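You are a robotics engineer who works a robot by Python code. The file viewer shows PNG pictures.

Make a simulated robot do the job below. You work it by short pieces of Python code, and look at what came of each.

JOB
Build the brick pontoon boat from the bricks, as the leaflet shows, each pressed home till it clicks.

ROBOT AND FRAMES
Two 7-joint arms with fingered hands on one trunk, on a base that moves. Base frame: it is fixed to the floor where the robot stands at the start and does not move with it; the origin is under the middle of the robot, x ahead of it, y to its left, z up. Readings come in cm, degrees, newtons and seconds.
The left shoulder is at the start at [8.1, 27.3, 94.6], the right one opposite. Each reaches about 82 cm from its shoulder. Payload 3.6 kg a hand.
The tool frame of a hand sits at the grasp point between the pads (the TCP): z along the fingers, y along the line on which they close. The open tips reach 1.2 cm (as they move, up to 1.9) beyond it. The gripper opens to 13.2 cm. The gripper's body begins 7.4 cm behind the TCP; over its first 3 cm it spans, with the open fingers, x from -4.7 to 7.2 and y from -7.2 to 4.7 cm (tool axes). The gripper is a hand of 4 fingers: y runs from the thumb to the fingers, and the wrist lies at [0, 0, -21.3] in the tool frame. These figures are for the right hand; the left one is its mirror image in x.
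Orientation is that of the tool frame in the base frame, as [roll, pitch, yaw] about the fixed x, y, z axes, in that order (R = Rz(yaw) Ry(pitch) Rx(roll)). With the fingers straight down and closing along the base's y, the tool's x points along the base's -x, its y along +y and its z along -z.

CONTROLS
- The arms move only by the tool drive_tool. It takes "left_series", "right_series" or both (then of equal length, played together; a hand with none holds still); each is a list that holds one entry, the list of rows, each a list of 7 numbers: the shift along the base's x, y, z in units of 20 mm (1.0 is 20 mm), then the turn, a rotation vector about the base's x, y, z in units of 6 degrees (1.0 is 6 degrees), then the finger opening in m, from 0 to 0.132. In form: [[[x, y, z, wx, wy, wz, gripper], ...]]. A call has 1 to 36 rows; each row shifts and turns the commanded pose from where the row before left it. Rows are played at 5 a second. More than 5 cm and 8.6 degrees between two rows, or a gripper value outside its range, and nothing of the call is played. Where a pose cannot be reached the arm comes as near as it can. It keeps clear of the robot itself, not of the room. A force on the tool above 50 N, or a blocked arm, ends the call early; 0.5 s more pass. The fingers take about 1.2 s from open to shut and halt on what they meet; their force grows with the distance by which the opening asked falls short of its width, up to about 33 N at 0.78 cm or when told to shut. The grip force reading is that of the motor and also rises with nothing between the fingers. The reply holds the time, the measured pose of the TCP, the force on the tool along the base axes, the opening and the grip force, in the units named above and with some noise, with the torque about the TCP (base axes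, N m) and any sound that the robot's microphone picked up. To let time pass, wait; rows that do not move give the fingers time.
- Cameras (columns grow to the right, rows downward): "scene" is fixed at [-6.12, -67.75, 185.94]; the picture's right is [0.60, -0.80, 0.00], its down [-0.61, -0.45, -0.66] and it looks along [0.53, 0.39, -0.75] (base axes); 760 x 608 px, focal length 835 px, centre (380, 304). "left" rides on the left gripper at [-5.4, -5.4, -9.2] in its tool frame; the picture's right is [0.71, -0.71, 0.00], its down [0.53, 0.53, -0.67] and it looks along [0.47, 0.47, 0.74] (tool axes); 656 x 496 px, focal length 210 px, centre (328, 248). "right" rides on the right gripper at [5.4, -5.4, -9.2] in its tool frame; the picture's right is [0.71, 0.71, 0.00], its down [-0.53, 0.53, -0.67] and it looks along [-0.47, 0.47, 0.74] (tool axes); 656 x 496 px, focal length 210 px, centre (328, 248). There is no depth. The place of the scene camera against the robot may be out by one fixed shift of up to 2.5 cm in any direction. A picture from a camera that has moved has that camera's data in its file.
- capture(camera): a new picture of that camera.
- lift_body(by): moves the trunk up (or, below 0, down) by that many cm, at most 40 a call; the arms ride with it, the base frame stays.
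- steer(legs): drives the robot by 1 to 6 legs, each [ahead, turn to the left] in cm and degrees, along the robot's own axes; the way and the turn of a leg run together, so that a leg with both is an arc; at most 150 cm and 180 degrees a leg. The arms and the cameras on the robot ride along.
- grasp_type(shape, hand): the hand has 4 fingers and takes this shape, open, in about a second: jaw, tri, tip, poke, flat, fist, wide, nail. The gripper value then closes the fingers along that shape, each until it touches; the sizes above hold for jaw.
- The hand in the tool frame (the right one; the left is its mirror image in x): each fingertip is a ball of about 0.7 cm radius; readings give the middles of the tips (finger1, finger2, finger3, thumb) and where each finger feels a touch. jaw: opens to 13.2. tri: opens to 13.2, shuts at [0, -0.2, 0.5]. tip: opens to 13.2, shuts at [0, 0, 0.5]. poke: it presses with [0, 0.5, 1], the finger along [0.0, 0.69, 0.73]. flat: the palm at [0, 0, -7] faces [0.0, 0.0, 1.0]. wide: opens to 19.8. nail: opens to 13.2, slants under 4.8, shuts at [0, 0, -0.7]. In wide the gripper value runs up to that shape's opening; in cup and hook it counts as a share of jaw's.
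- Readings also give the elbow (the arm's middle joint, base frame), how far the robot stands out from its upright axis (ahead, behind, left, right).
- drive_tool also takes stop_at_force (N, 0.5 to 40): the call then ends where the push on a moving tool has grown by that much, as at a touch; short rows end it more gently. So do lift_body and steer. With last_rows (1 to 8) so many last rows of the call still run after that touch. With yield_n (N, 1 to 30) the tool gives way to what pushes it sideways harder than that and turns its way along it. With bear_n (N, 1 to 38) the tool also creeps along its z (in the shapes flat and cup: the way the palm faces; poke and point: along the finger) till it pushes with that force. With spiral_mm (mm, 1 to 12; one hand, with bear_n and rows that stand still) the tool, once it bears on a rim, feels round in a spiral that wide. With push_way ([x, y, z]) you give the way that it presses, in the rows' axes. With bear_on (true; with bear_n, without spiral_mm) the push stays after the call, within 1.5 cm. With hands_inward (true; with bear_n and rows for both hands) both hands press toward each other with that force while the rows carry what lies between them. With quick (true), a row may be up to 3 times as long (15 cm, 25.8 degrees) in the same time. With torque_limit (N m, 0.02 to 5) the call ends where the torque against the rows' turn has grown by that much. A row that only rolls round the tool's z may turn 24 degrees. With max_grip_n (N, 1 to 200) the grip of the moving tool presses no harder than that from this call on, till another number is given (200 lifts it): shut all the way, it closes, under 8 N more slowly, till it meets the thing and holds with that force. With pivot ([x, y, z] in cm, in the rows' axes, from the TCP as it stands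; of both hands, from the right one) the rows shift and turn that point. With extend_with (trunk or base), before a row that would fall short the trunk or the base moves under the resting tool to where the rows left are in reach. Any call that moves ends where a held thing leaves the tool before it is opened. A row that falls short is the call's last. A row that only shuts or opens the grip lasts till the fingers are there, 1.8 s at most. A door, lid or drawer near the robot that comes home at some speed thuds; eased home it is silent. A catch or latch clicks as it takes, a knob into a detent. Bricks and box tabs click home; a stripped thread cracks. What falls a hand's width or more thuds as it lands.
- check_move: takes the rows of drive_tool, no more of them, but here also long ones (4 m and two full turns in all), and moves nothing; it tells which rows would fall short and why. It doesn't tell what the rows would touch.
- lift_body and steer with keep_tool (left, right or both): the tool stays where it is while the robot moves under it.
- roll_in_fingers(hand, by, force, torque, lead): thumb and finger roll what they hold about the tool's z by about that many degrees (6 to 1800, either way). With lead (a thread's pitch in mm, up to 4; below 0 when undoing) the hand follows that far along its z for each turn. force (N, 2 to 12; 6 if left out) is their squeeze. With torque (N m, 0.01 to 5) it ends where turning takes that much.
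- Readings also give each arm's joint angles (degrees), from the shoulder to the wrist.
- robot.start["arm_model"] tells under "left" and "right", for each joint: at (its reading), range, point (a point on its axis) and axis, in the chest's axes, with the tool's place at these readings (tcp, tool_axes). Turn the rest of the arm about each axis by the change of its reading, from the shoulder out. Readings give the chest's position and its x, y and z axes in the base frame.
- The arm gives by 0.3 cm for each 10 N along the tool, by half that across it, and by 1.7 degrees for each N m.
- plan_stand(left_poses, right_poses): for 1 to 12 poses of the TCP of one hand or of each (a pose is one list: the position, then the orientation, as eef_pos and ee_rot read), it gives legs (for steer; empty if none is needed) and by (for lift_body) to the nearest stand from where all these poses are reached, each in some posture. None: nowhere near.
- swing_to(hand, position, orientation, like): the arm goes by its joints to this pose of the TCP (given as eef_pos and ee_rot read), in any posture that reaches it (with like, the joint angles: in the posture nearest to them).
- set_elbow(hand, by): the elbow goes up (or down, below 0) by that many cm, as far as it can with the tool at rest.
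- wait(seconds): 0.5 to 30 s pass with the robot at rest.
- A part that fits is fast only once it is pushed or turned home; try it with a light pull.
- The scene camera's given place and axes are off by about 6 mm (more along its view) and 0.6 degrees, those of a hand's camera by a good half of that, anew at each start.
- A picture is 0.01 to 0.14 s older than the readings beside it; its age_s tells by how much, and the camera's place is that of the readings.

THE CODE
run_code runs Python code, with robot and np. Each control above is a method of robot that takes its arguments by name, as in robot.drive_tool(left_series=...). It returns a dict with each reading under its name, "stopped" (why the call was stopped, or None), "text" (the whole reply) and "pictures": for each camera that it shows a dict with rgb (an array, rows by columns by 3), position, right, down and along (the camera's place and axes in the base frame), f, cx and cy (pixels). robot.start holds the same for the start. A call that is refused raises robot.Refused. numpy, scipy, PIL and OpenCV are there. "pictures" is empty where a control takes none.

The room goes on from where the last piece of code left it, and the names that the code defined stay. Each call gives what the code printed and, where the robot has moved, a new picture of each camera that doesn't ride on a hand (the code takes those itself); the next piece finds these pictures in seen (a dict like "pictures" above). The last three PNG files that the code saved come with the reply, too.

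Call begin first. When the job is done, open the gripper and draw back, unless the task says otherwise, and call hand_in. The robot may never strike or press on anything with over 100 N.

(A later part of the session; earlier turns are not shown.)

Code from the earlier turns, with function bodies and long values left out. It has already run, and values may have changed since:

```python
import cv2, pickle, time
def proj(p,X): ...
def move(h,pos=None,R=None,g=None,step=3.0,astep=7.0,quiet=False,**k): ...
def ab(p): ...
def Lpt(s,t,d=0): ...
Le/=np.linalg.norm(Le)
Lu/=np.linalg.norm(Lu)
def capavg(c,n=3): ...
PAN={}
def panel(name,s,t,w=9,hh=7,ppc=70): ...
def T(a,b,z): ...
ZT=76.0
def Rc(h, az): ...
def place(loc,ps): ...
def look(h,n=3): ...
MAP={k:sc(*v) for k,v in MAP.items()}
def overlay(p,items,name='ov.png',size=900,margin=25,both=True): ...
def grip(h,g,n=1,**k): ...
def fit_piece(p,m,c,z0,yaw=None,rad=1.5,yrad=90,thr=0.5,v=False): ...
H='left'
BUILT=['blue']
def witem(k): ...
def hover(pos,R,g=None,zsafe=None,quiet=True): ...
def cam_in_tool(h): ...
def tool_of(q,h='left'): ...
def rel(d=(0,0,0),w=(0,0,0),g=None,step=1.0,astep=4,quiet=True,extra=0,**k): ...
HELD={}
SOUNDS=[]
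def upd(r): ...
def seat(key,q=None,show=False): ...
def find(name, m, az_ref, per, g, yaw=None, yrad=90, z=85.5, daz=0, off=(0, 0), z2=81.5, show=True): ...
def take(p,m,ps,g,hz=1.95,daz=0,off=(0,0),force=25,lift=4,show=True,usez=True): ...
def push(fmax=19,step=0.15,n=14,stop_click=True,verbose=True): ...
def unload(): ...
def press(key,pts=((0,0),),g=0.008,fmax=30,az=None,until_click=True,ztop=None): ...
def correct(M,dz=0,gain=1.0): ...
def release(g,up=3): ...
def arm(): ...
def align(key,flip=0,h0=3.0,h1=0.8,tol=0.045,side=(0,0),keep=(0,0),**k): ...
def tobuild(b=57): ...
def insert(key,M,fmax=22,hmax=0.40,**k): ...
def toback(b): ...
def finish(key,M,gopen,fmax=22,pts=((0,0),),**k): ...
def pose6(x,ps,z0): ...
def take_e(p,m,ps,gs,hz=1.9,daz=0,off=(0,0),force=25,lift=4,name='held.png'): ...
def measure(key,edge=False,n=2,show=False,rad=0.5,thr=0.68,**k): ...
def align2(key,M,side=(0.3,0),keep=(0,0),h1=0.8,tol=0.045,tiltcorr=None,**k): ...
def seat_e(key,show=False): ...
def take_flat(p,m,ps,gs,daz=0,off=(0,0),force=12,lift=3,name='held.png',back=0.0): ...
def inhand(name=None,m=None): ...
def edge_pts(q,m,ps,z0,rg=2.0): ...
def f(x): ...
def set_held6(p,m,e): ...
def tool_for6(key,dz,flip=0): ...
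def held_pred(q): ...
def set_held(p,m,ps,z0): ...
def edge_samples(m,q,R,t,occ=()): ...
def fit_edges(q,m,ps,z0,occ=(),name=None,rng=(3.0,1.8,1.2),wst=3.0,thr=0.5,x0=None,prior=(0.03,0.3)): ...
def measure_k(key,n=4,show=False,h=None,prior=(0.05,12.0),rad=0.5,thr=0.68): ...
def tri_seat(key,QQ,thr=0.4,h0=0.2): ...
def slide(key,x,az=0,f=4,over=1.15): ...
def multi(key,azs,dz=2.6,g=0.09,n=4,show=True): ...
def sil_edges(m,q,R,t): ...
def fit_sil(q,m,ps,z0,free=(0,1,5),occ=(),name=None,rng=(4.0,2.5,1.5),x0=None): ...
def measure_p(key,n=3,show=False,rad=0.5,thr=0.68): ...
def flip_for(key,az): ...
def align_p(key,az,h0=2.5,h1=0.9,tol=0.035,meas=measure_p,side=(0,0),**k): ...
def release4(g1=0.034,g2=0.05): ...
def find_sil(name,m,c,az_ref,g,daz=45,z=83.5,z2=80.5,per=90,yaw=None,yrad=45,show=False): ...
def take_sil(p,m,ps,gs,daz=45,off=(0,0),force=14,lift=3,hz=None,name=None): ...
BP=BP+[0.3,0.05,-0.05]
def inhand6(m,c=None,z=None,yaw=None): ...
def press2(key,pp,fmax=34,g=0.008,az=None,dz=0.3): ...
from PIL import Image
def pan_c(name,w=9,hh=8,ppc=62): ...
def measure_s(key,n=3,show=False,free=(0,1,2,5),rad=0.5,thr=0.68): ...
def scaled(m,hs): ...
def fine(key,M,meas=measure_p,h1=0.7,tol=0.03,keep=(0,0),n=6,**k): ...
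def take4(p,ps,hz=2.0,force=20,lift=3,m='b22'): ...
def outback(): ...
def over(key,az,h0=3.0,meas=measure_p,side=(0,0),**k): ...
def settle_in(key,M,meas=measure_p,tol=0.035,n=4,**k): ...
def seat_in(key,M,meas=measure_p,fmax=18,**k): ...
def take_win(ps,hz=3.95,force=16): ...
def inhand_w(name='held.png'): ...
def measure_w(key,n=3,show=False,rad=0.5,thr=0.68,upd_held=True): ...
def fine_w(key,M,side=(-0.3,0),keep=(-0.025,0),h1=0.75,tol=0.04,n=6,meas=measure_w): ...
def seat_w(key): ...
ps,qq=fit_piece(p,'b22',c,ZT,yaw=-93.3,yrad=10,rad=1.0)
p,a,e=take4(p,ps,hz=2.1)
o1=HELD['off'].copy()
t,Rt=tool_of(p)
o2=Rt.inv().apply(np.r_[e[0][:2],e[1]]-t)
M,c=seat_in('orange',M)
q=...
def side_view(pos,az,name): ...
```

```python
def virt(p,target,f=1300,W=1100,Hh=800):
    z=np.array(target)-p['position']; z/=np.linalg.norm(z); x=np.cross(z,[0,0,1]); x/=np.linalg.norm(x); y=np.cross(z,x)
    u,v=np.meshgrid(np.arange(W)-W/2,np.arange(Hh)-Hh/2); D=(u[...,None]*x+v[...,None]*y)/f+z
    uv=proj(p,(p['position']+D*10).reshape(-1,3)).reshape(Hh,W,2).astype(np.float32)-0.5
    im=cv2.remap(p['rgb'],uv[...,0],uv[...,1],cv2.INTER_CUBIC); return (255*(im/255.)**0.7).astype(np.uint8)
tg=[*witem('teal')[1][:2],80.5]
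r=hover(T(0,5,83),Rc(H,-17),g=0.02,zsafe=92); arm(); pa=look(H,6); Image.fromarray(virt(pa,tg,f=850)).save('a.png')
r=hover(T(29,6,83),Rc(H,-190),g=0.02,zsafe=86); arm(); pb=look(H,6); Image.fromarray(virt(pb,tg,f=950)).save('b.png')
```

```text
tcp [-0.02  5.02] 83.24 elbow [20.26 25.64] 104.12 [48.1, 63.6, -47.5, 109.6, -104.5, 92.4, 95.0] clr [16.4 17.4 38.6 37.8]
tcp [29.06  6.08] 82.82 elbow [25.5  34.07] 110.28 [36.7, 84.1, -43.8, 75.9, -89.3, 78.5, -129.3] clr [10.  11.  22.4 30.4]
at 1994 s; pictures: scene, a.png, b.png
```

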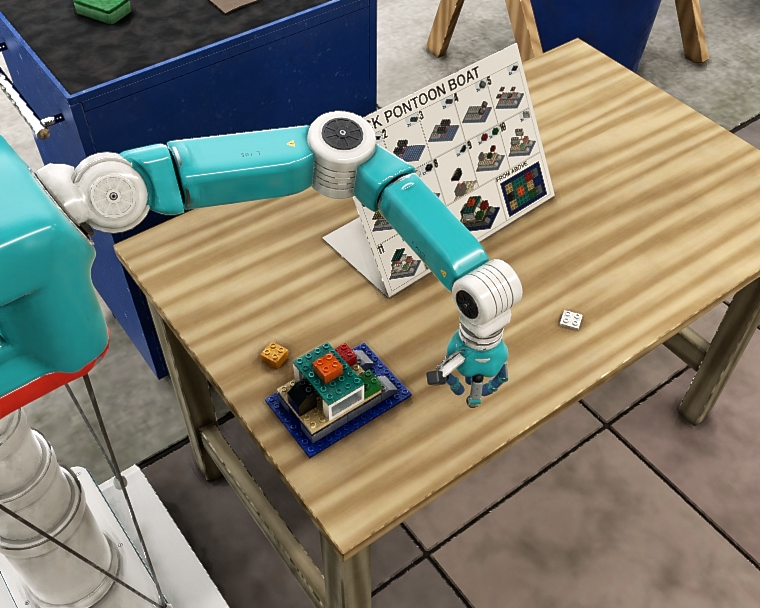

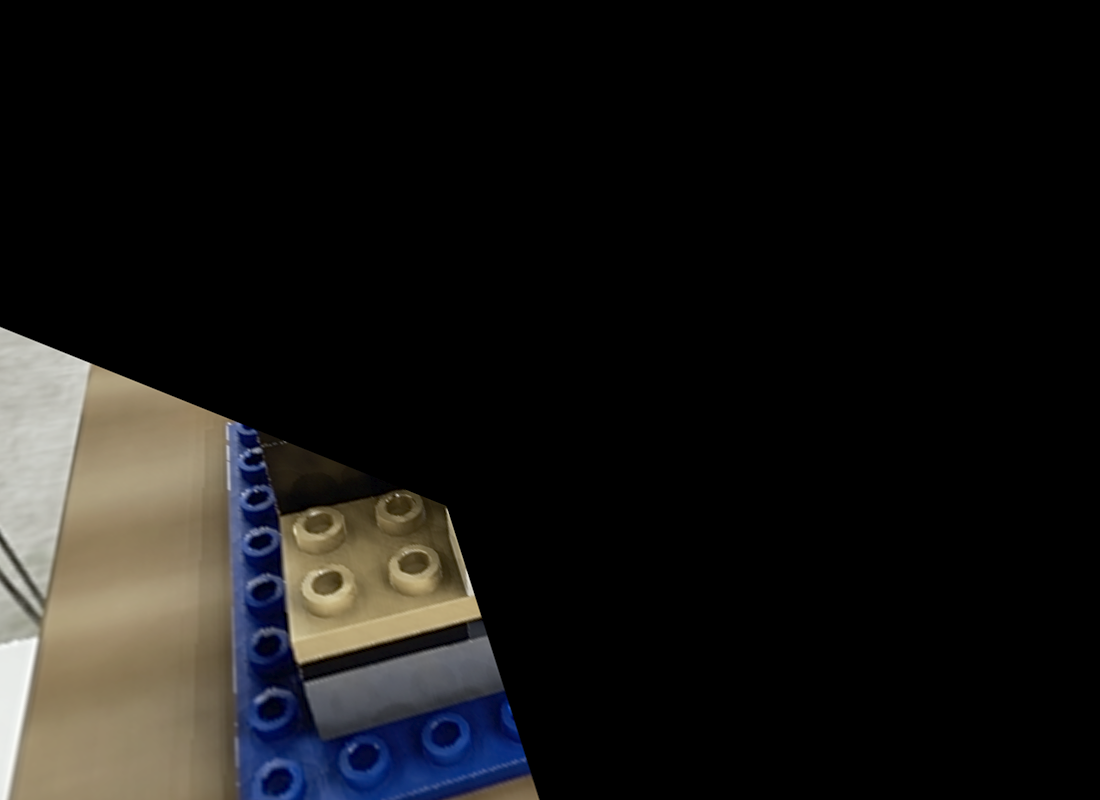

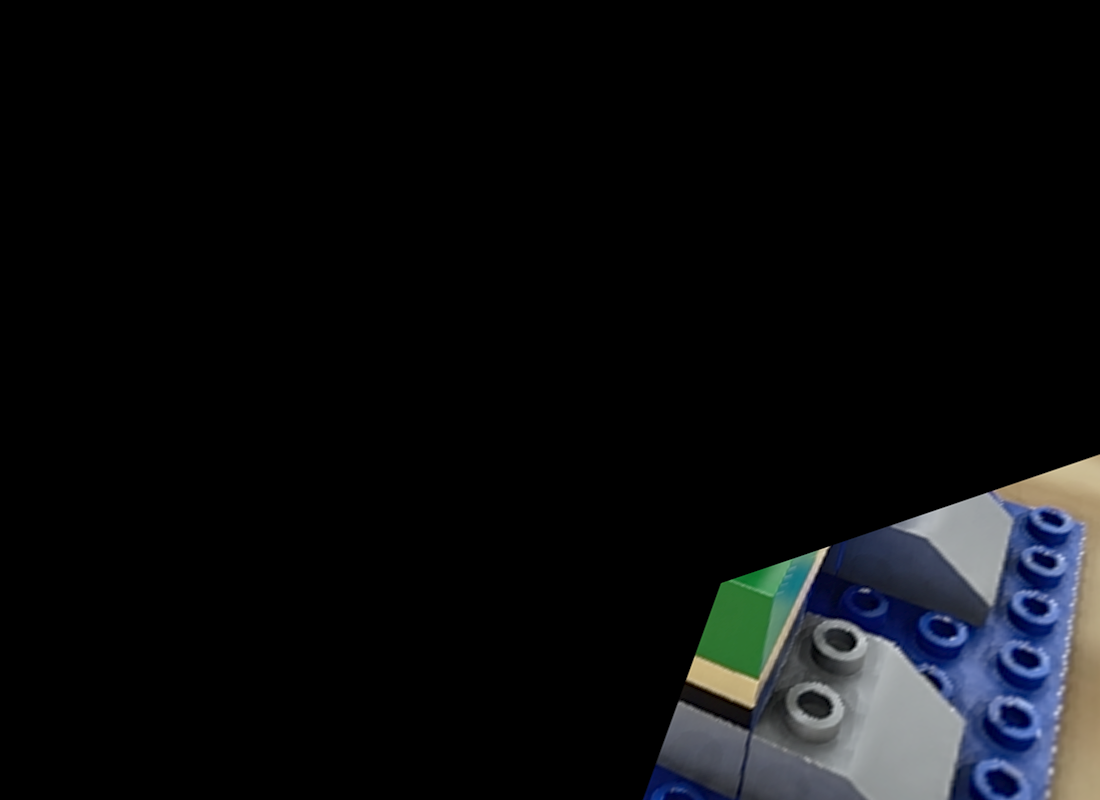

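```python
def fake(pos,az):
    c=cam_in_tool(H); R=Rc(H,az); q=dict(pa); q['position']=np.array(pos)+R.apply(c['position'])
    for k in ('right','down','along'): q[k]=R.apply(c[k])
    return q
PB=np.r_[np.c_[place(np.array([[-9.6,-6.4],[9.6,-6.4],[9.6,6.4],[-9.6,6.4]]),BP),np.full(4,ZT)],np.c_[place(np.array([[-4.8,-4.8],[1.6,-4.8],[1.6,4.8],[-4.8,4.8]]),BP),np.full(4,85)],[[*witem('orange')[1][:2],86.8]]]
def best_view(cands):
    out=[]
    for a_,b_ in cands:
        for z in (84,87,90):
            for az in range(-200,20,10):
                q=fake(T(a_,b_,z),az)
                if ((PB-q['position'])@q['along']).min()<2: continue
                uv=proj(q,PB); du=np.abs(uv[:,0]-328)
                free=(du>150)|(uv[:,1]<160); ins=(du<325)&(uv[:,1]>3)&(uv[:,1]<340)
                out.append(((free&ins).sum()-z*0.01,a_,b_,z,az))
    return sorted(out,reverse=True)[:3]
v1=best_view([(a_,b_) for a_ in (24,28,32) for b_ in (2,5,8)]); print(v1)
_,a_,b_,z,az=v1[0]; r=hover(T(a_,b_,z),Rc(H,az),g=0.02,zsafe=88); arm(); pb=look(H,6); Image.fromarray(virt(pb,tg,f=1150)).save('b.png')
v2=best_view([(a_,b_) for a_ in (-2,2,6) for b_ in (0,3,6)]); print(v2)
_,a_,b_,z,az=v2[0]; r=hover(T(a_,b_,z),Rc(H,az),g=0.02,zsafe=92); arm(); pa2=look(H,6); Image.fromarray(virt(pa2,tg,f=1150)).save('a.png')
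P=PAN['fin']; X=P['position']; o=Lpt(0,0); Image.fromarray(np.array(panel('fin',(X-o)@Le-4.2,(X-o)@Lu-3.3,11,9,70))).save('cur.png')
```

```text
[(np.float64(7.1), 28, 5, 90, 10), (np.float64(7.1), 24, 5, 90, 10), (np.float64(7.1), 24, 2, 90, 0)]
tcp [28.11  4.98] 90.0 elbow [25.55 33.86] 112.81 [44.2, 87.4, -43.0, 77.6, -86.9, 86.8, 72.1] clr [11.3 12.3 25.9 29.1]
[(np.float64(7.1), 6, 0, 90, -200), (np.float64(6.13), 6, 3, 87, -200), (np.float64(6.13), 6, 0, 87, -60)]
tcp [ 5.88 -0.09] 90.05 elbow [21.01 24.89] 109.25 [58.9, 69.1, -49.2, 96.1, -95.0, 94.4, -101.6] clr [18.7 19.7 39.6 49.4]
at 2008 s; pictures: scene, b.png, a.png, cur.png
```

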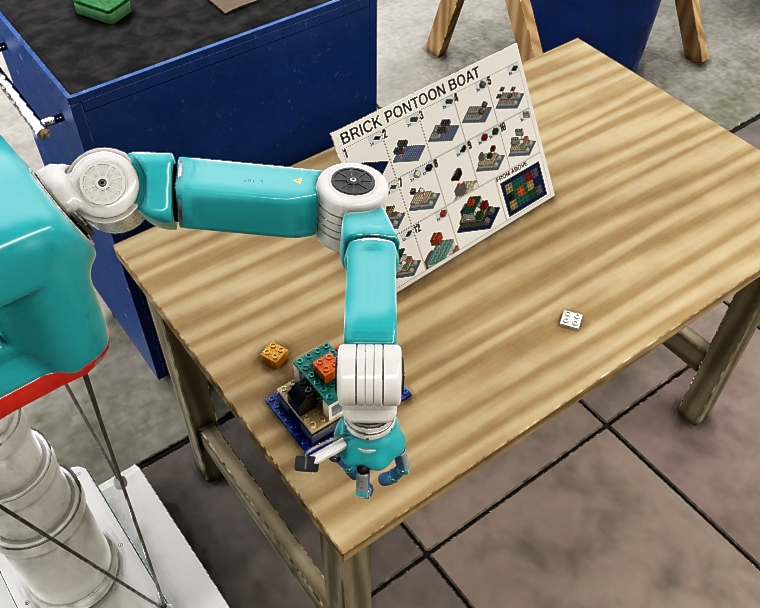

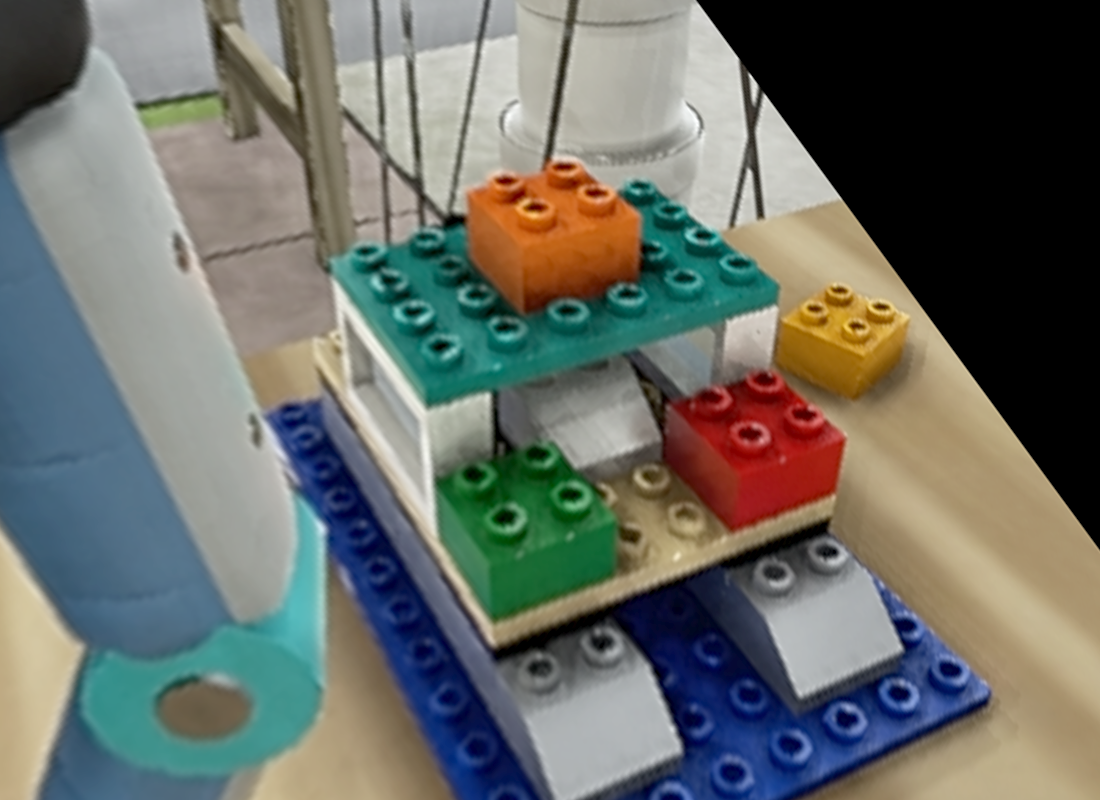

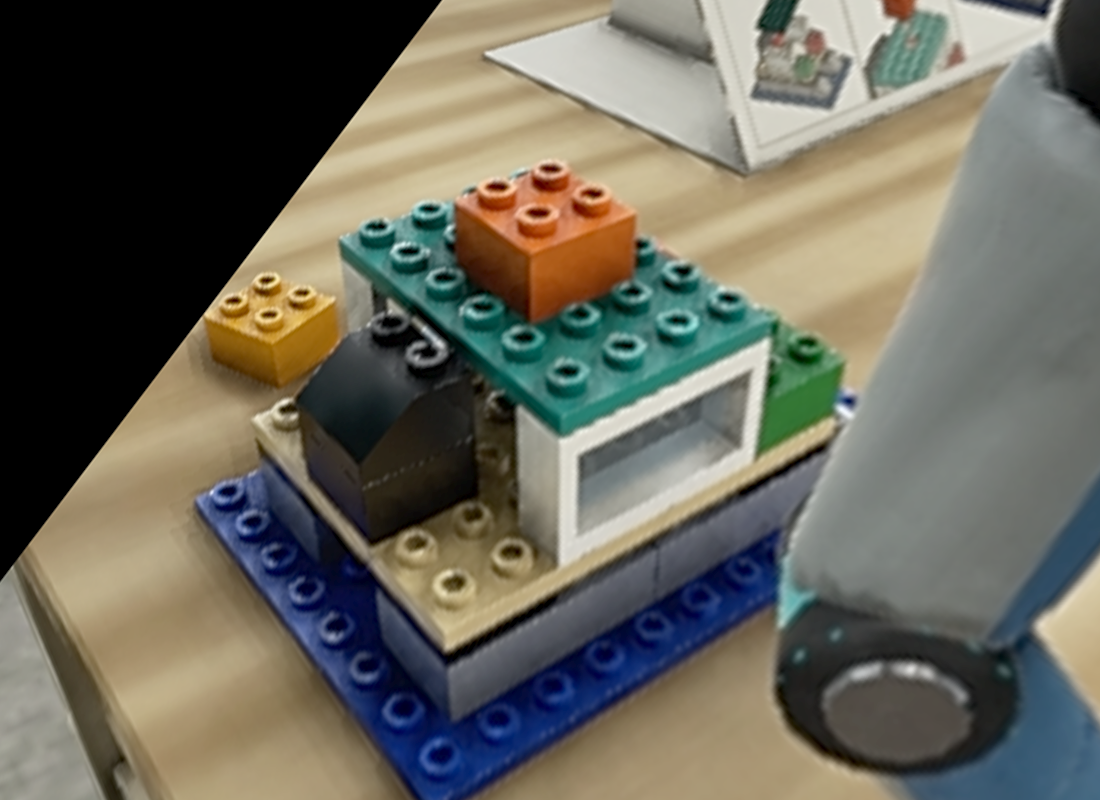

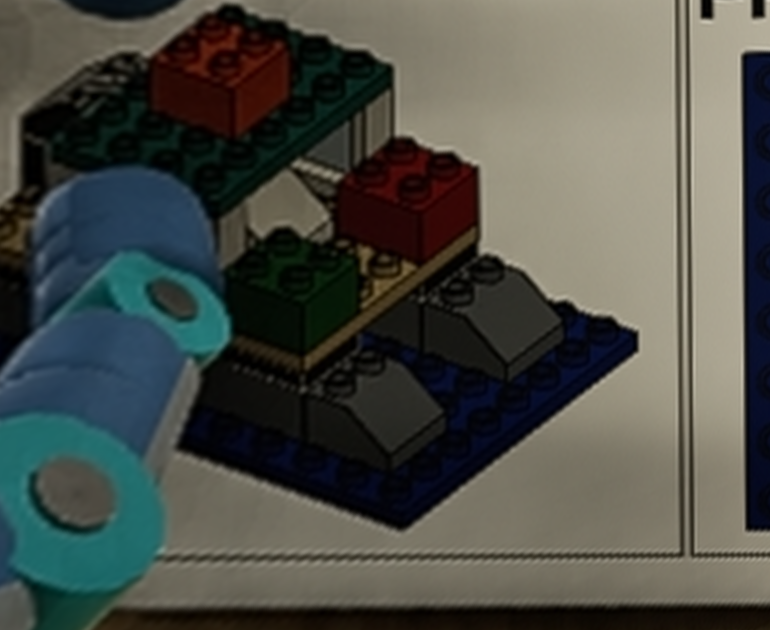

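```python
rel([0,0,8],step=2); r=move(H,T(-2,4,101),Rc(H,-130),g=0.132,step=2,quiet=False); r=upd(robot.wait(seconds=2)); arm()
print(r['left_grip_width'],r.get('left_touch'),r['right_eef_pos'],ab(r['right_eef_pos']),r['right_grip_width'],r.get('right_touch'))
print(SOUNDS)
s=capavg('scene',3); im=s['rgb'][320:480,240:440]; Image.fromarray(cv2.resize(im,None,fx=5,fy=5,interpolation=cv2.INTER_CUBIC)).save('a.png')
print('blue plate at',BP,'yellow',proj(s,np.array([[*MAP['yellow'],77.9]])),'wplate',proj(s,np.array([[*MAP['wplate'],76.6]])))
```

```text
t=2011.9 pos=[30.21, -29.89, 100.94] rot=[-179.9, 0.0, 95.0] F=[0.0, 0.2, -0.3] M=[0.02, 0.01, 0.0] w=13.19 gf=0.0 | 
tcp [-2.07  4.16] 100.93 elbow [19.57 22.72] 115.31 [75.4, 70.0, -51.0, 108.0, -81.5, 103.0, -13.3] clr [23.1 24.7 45.8 57.8]
13.19 None [-17.22, -8.48, 109.44] [-53.69  10.92] 3.03 None
[(519.5, 'heard: click'), (549.7, 'heard: click'), (608.3, 'heard: click'), (673.3, 'heard: click'), (735.6, 'heard: click'), (822.9, 'heard: click'), (924.7, 'heard: click'), (970.7, 'heard: click'), (1040.3, 'heard: click'), (1108.7, 'heard: click'), (1272.3, 'heard: click, pop'), (1291.5, 'heard: click'), (1419.7, 'heard: click'), (1507.8, 'heard: click'), (1564.8, 'heard: click'), (1646.2, 'heard: click'), (1699.7, 'heard: click'), (1762.5, 'heard: click'), (1842.5, 'heard: click'), (1905.3, 'heard: click'), (1965.0, 'heard: click')]
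blue plate at [ 50.67 -19.53 -16.76] yellow [[283.04 358.1 ]] wplate [[580.88 324.65]]
at 2014 s; pictures: scene, a.png
```

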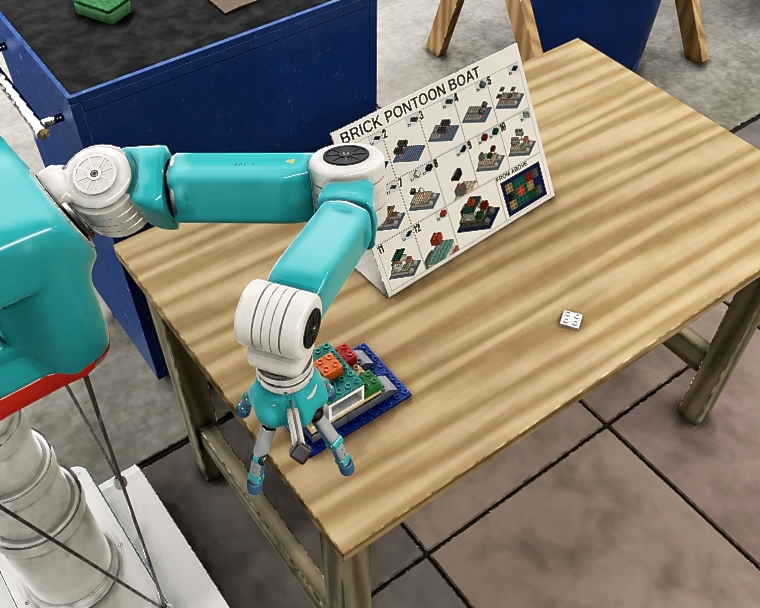

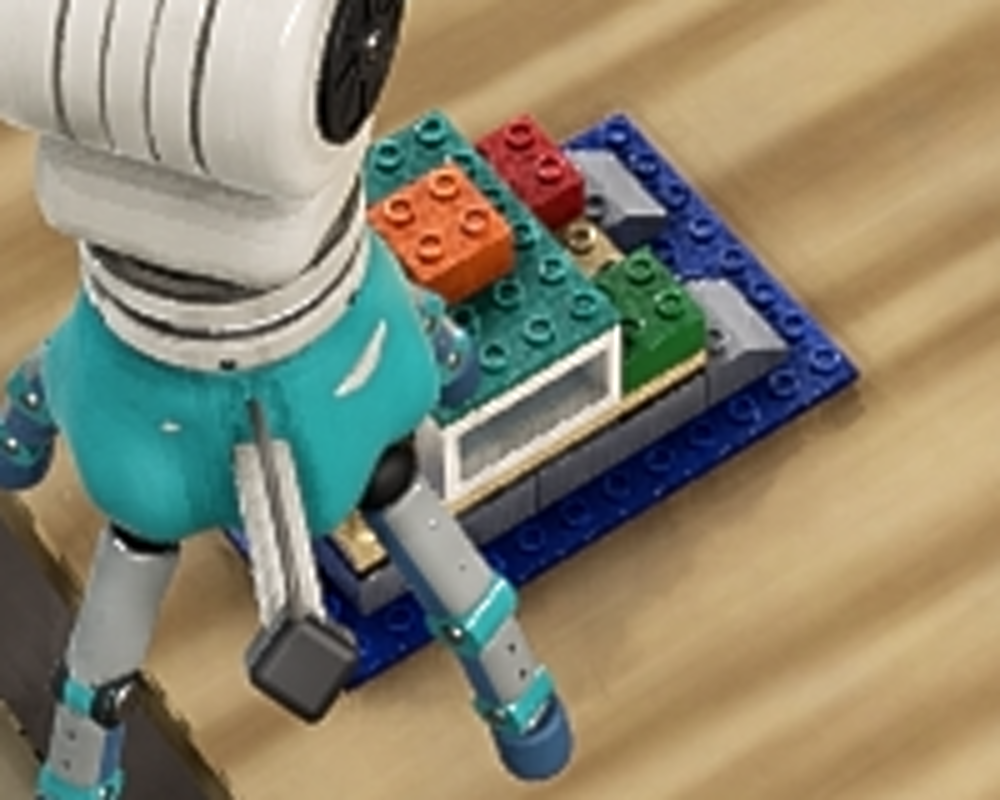

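```python
r=move(H,T(26,-3,102),Rc(H,-107),g=0.132,step=2.5,quiet=False); r=grip('right',0.132,quiet=True); r=upd(robot.wait(seconds=2)); arm()
print(r['left_grip_width'],r['right_grip_width'],r.get('left_touch'),r.get('right_touch'),len(SOUNDS))
s=capavg('scene',3); im=s['rgb'][320:480,240:440]; Image.fromarray(cv2.resize(im,None,fx=5,fy=5,interpolation=cv2.INTER_CUBIC)).save('a.png')
```

```text
t=2016.7 pos=[55.05, -44.89, 101.97] rot=[-179.8, -0.4, 118.1] F=[0.6, 0.5, 0.5] M=[0.02, 0.0, 0.0] w=13.19 gf=0.0 | 
tcp [26.05 -2.94] 101.98 elbow [20.98 24.89] 117.11 [75.4, 74.9, -54.3, 53.5, -92.6, 103.4, -50.4] clr [21.8 23.2 38.9 52. ]
13.19 13.19 None None 21
at 2020 s; pictures: scene, a.png
```

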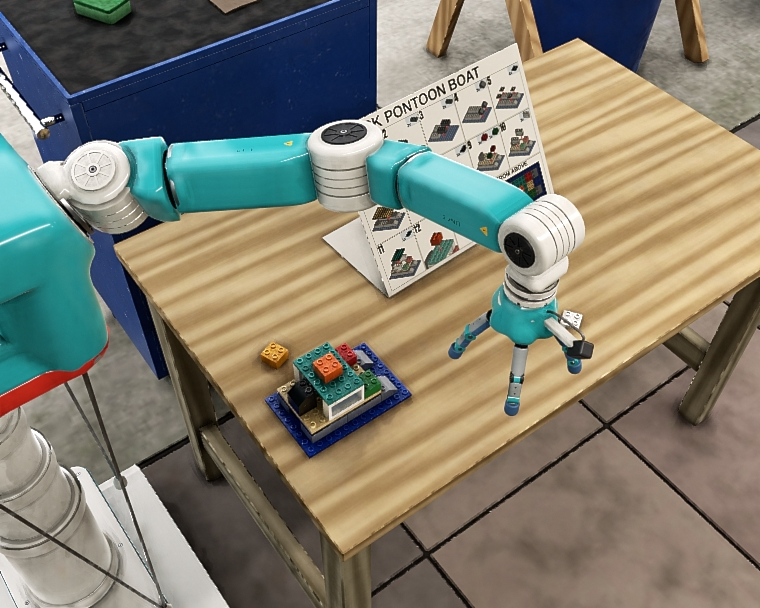

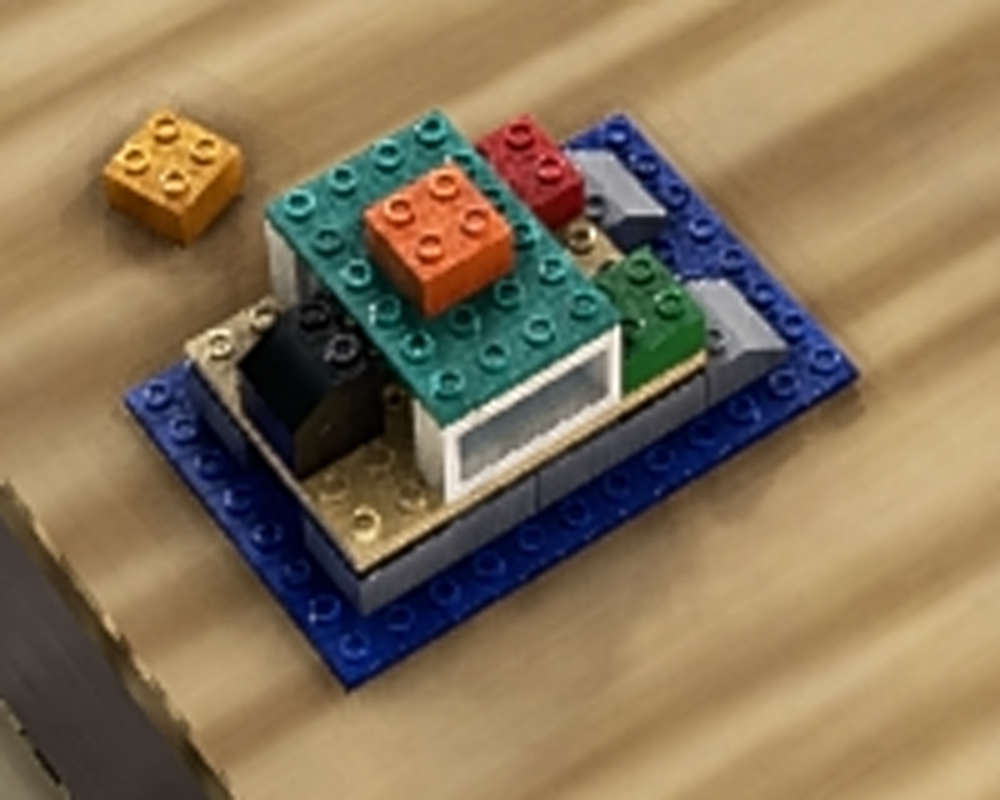

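Request:
hand_in()

```text
Handed in.
```

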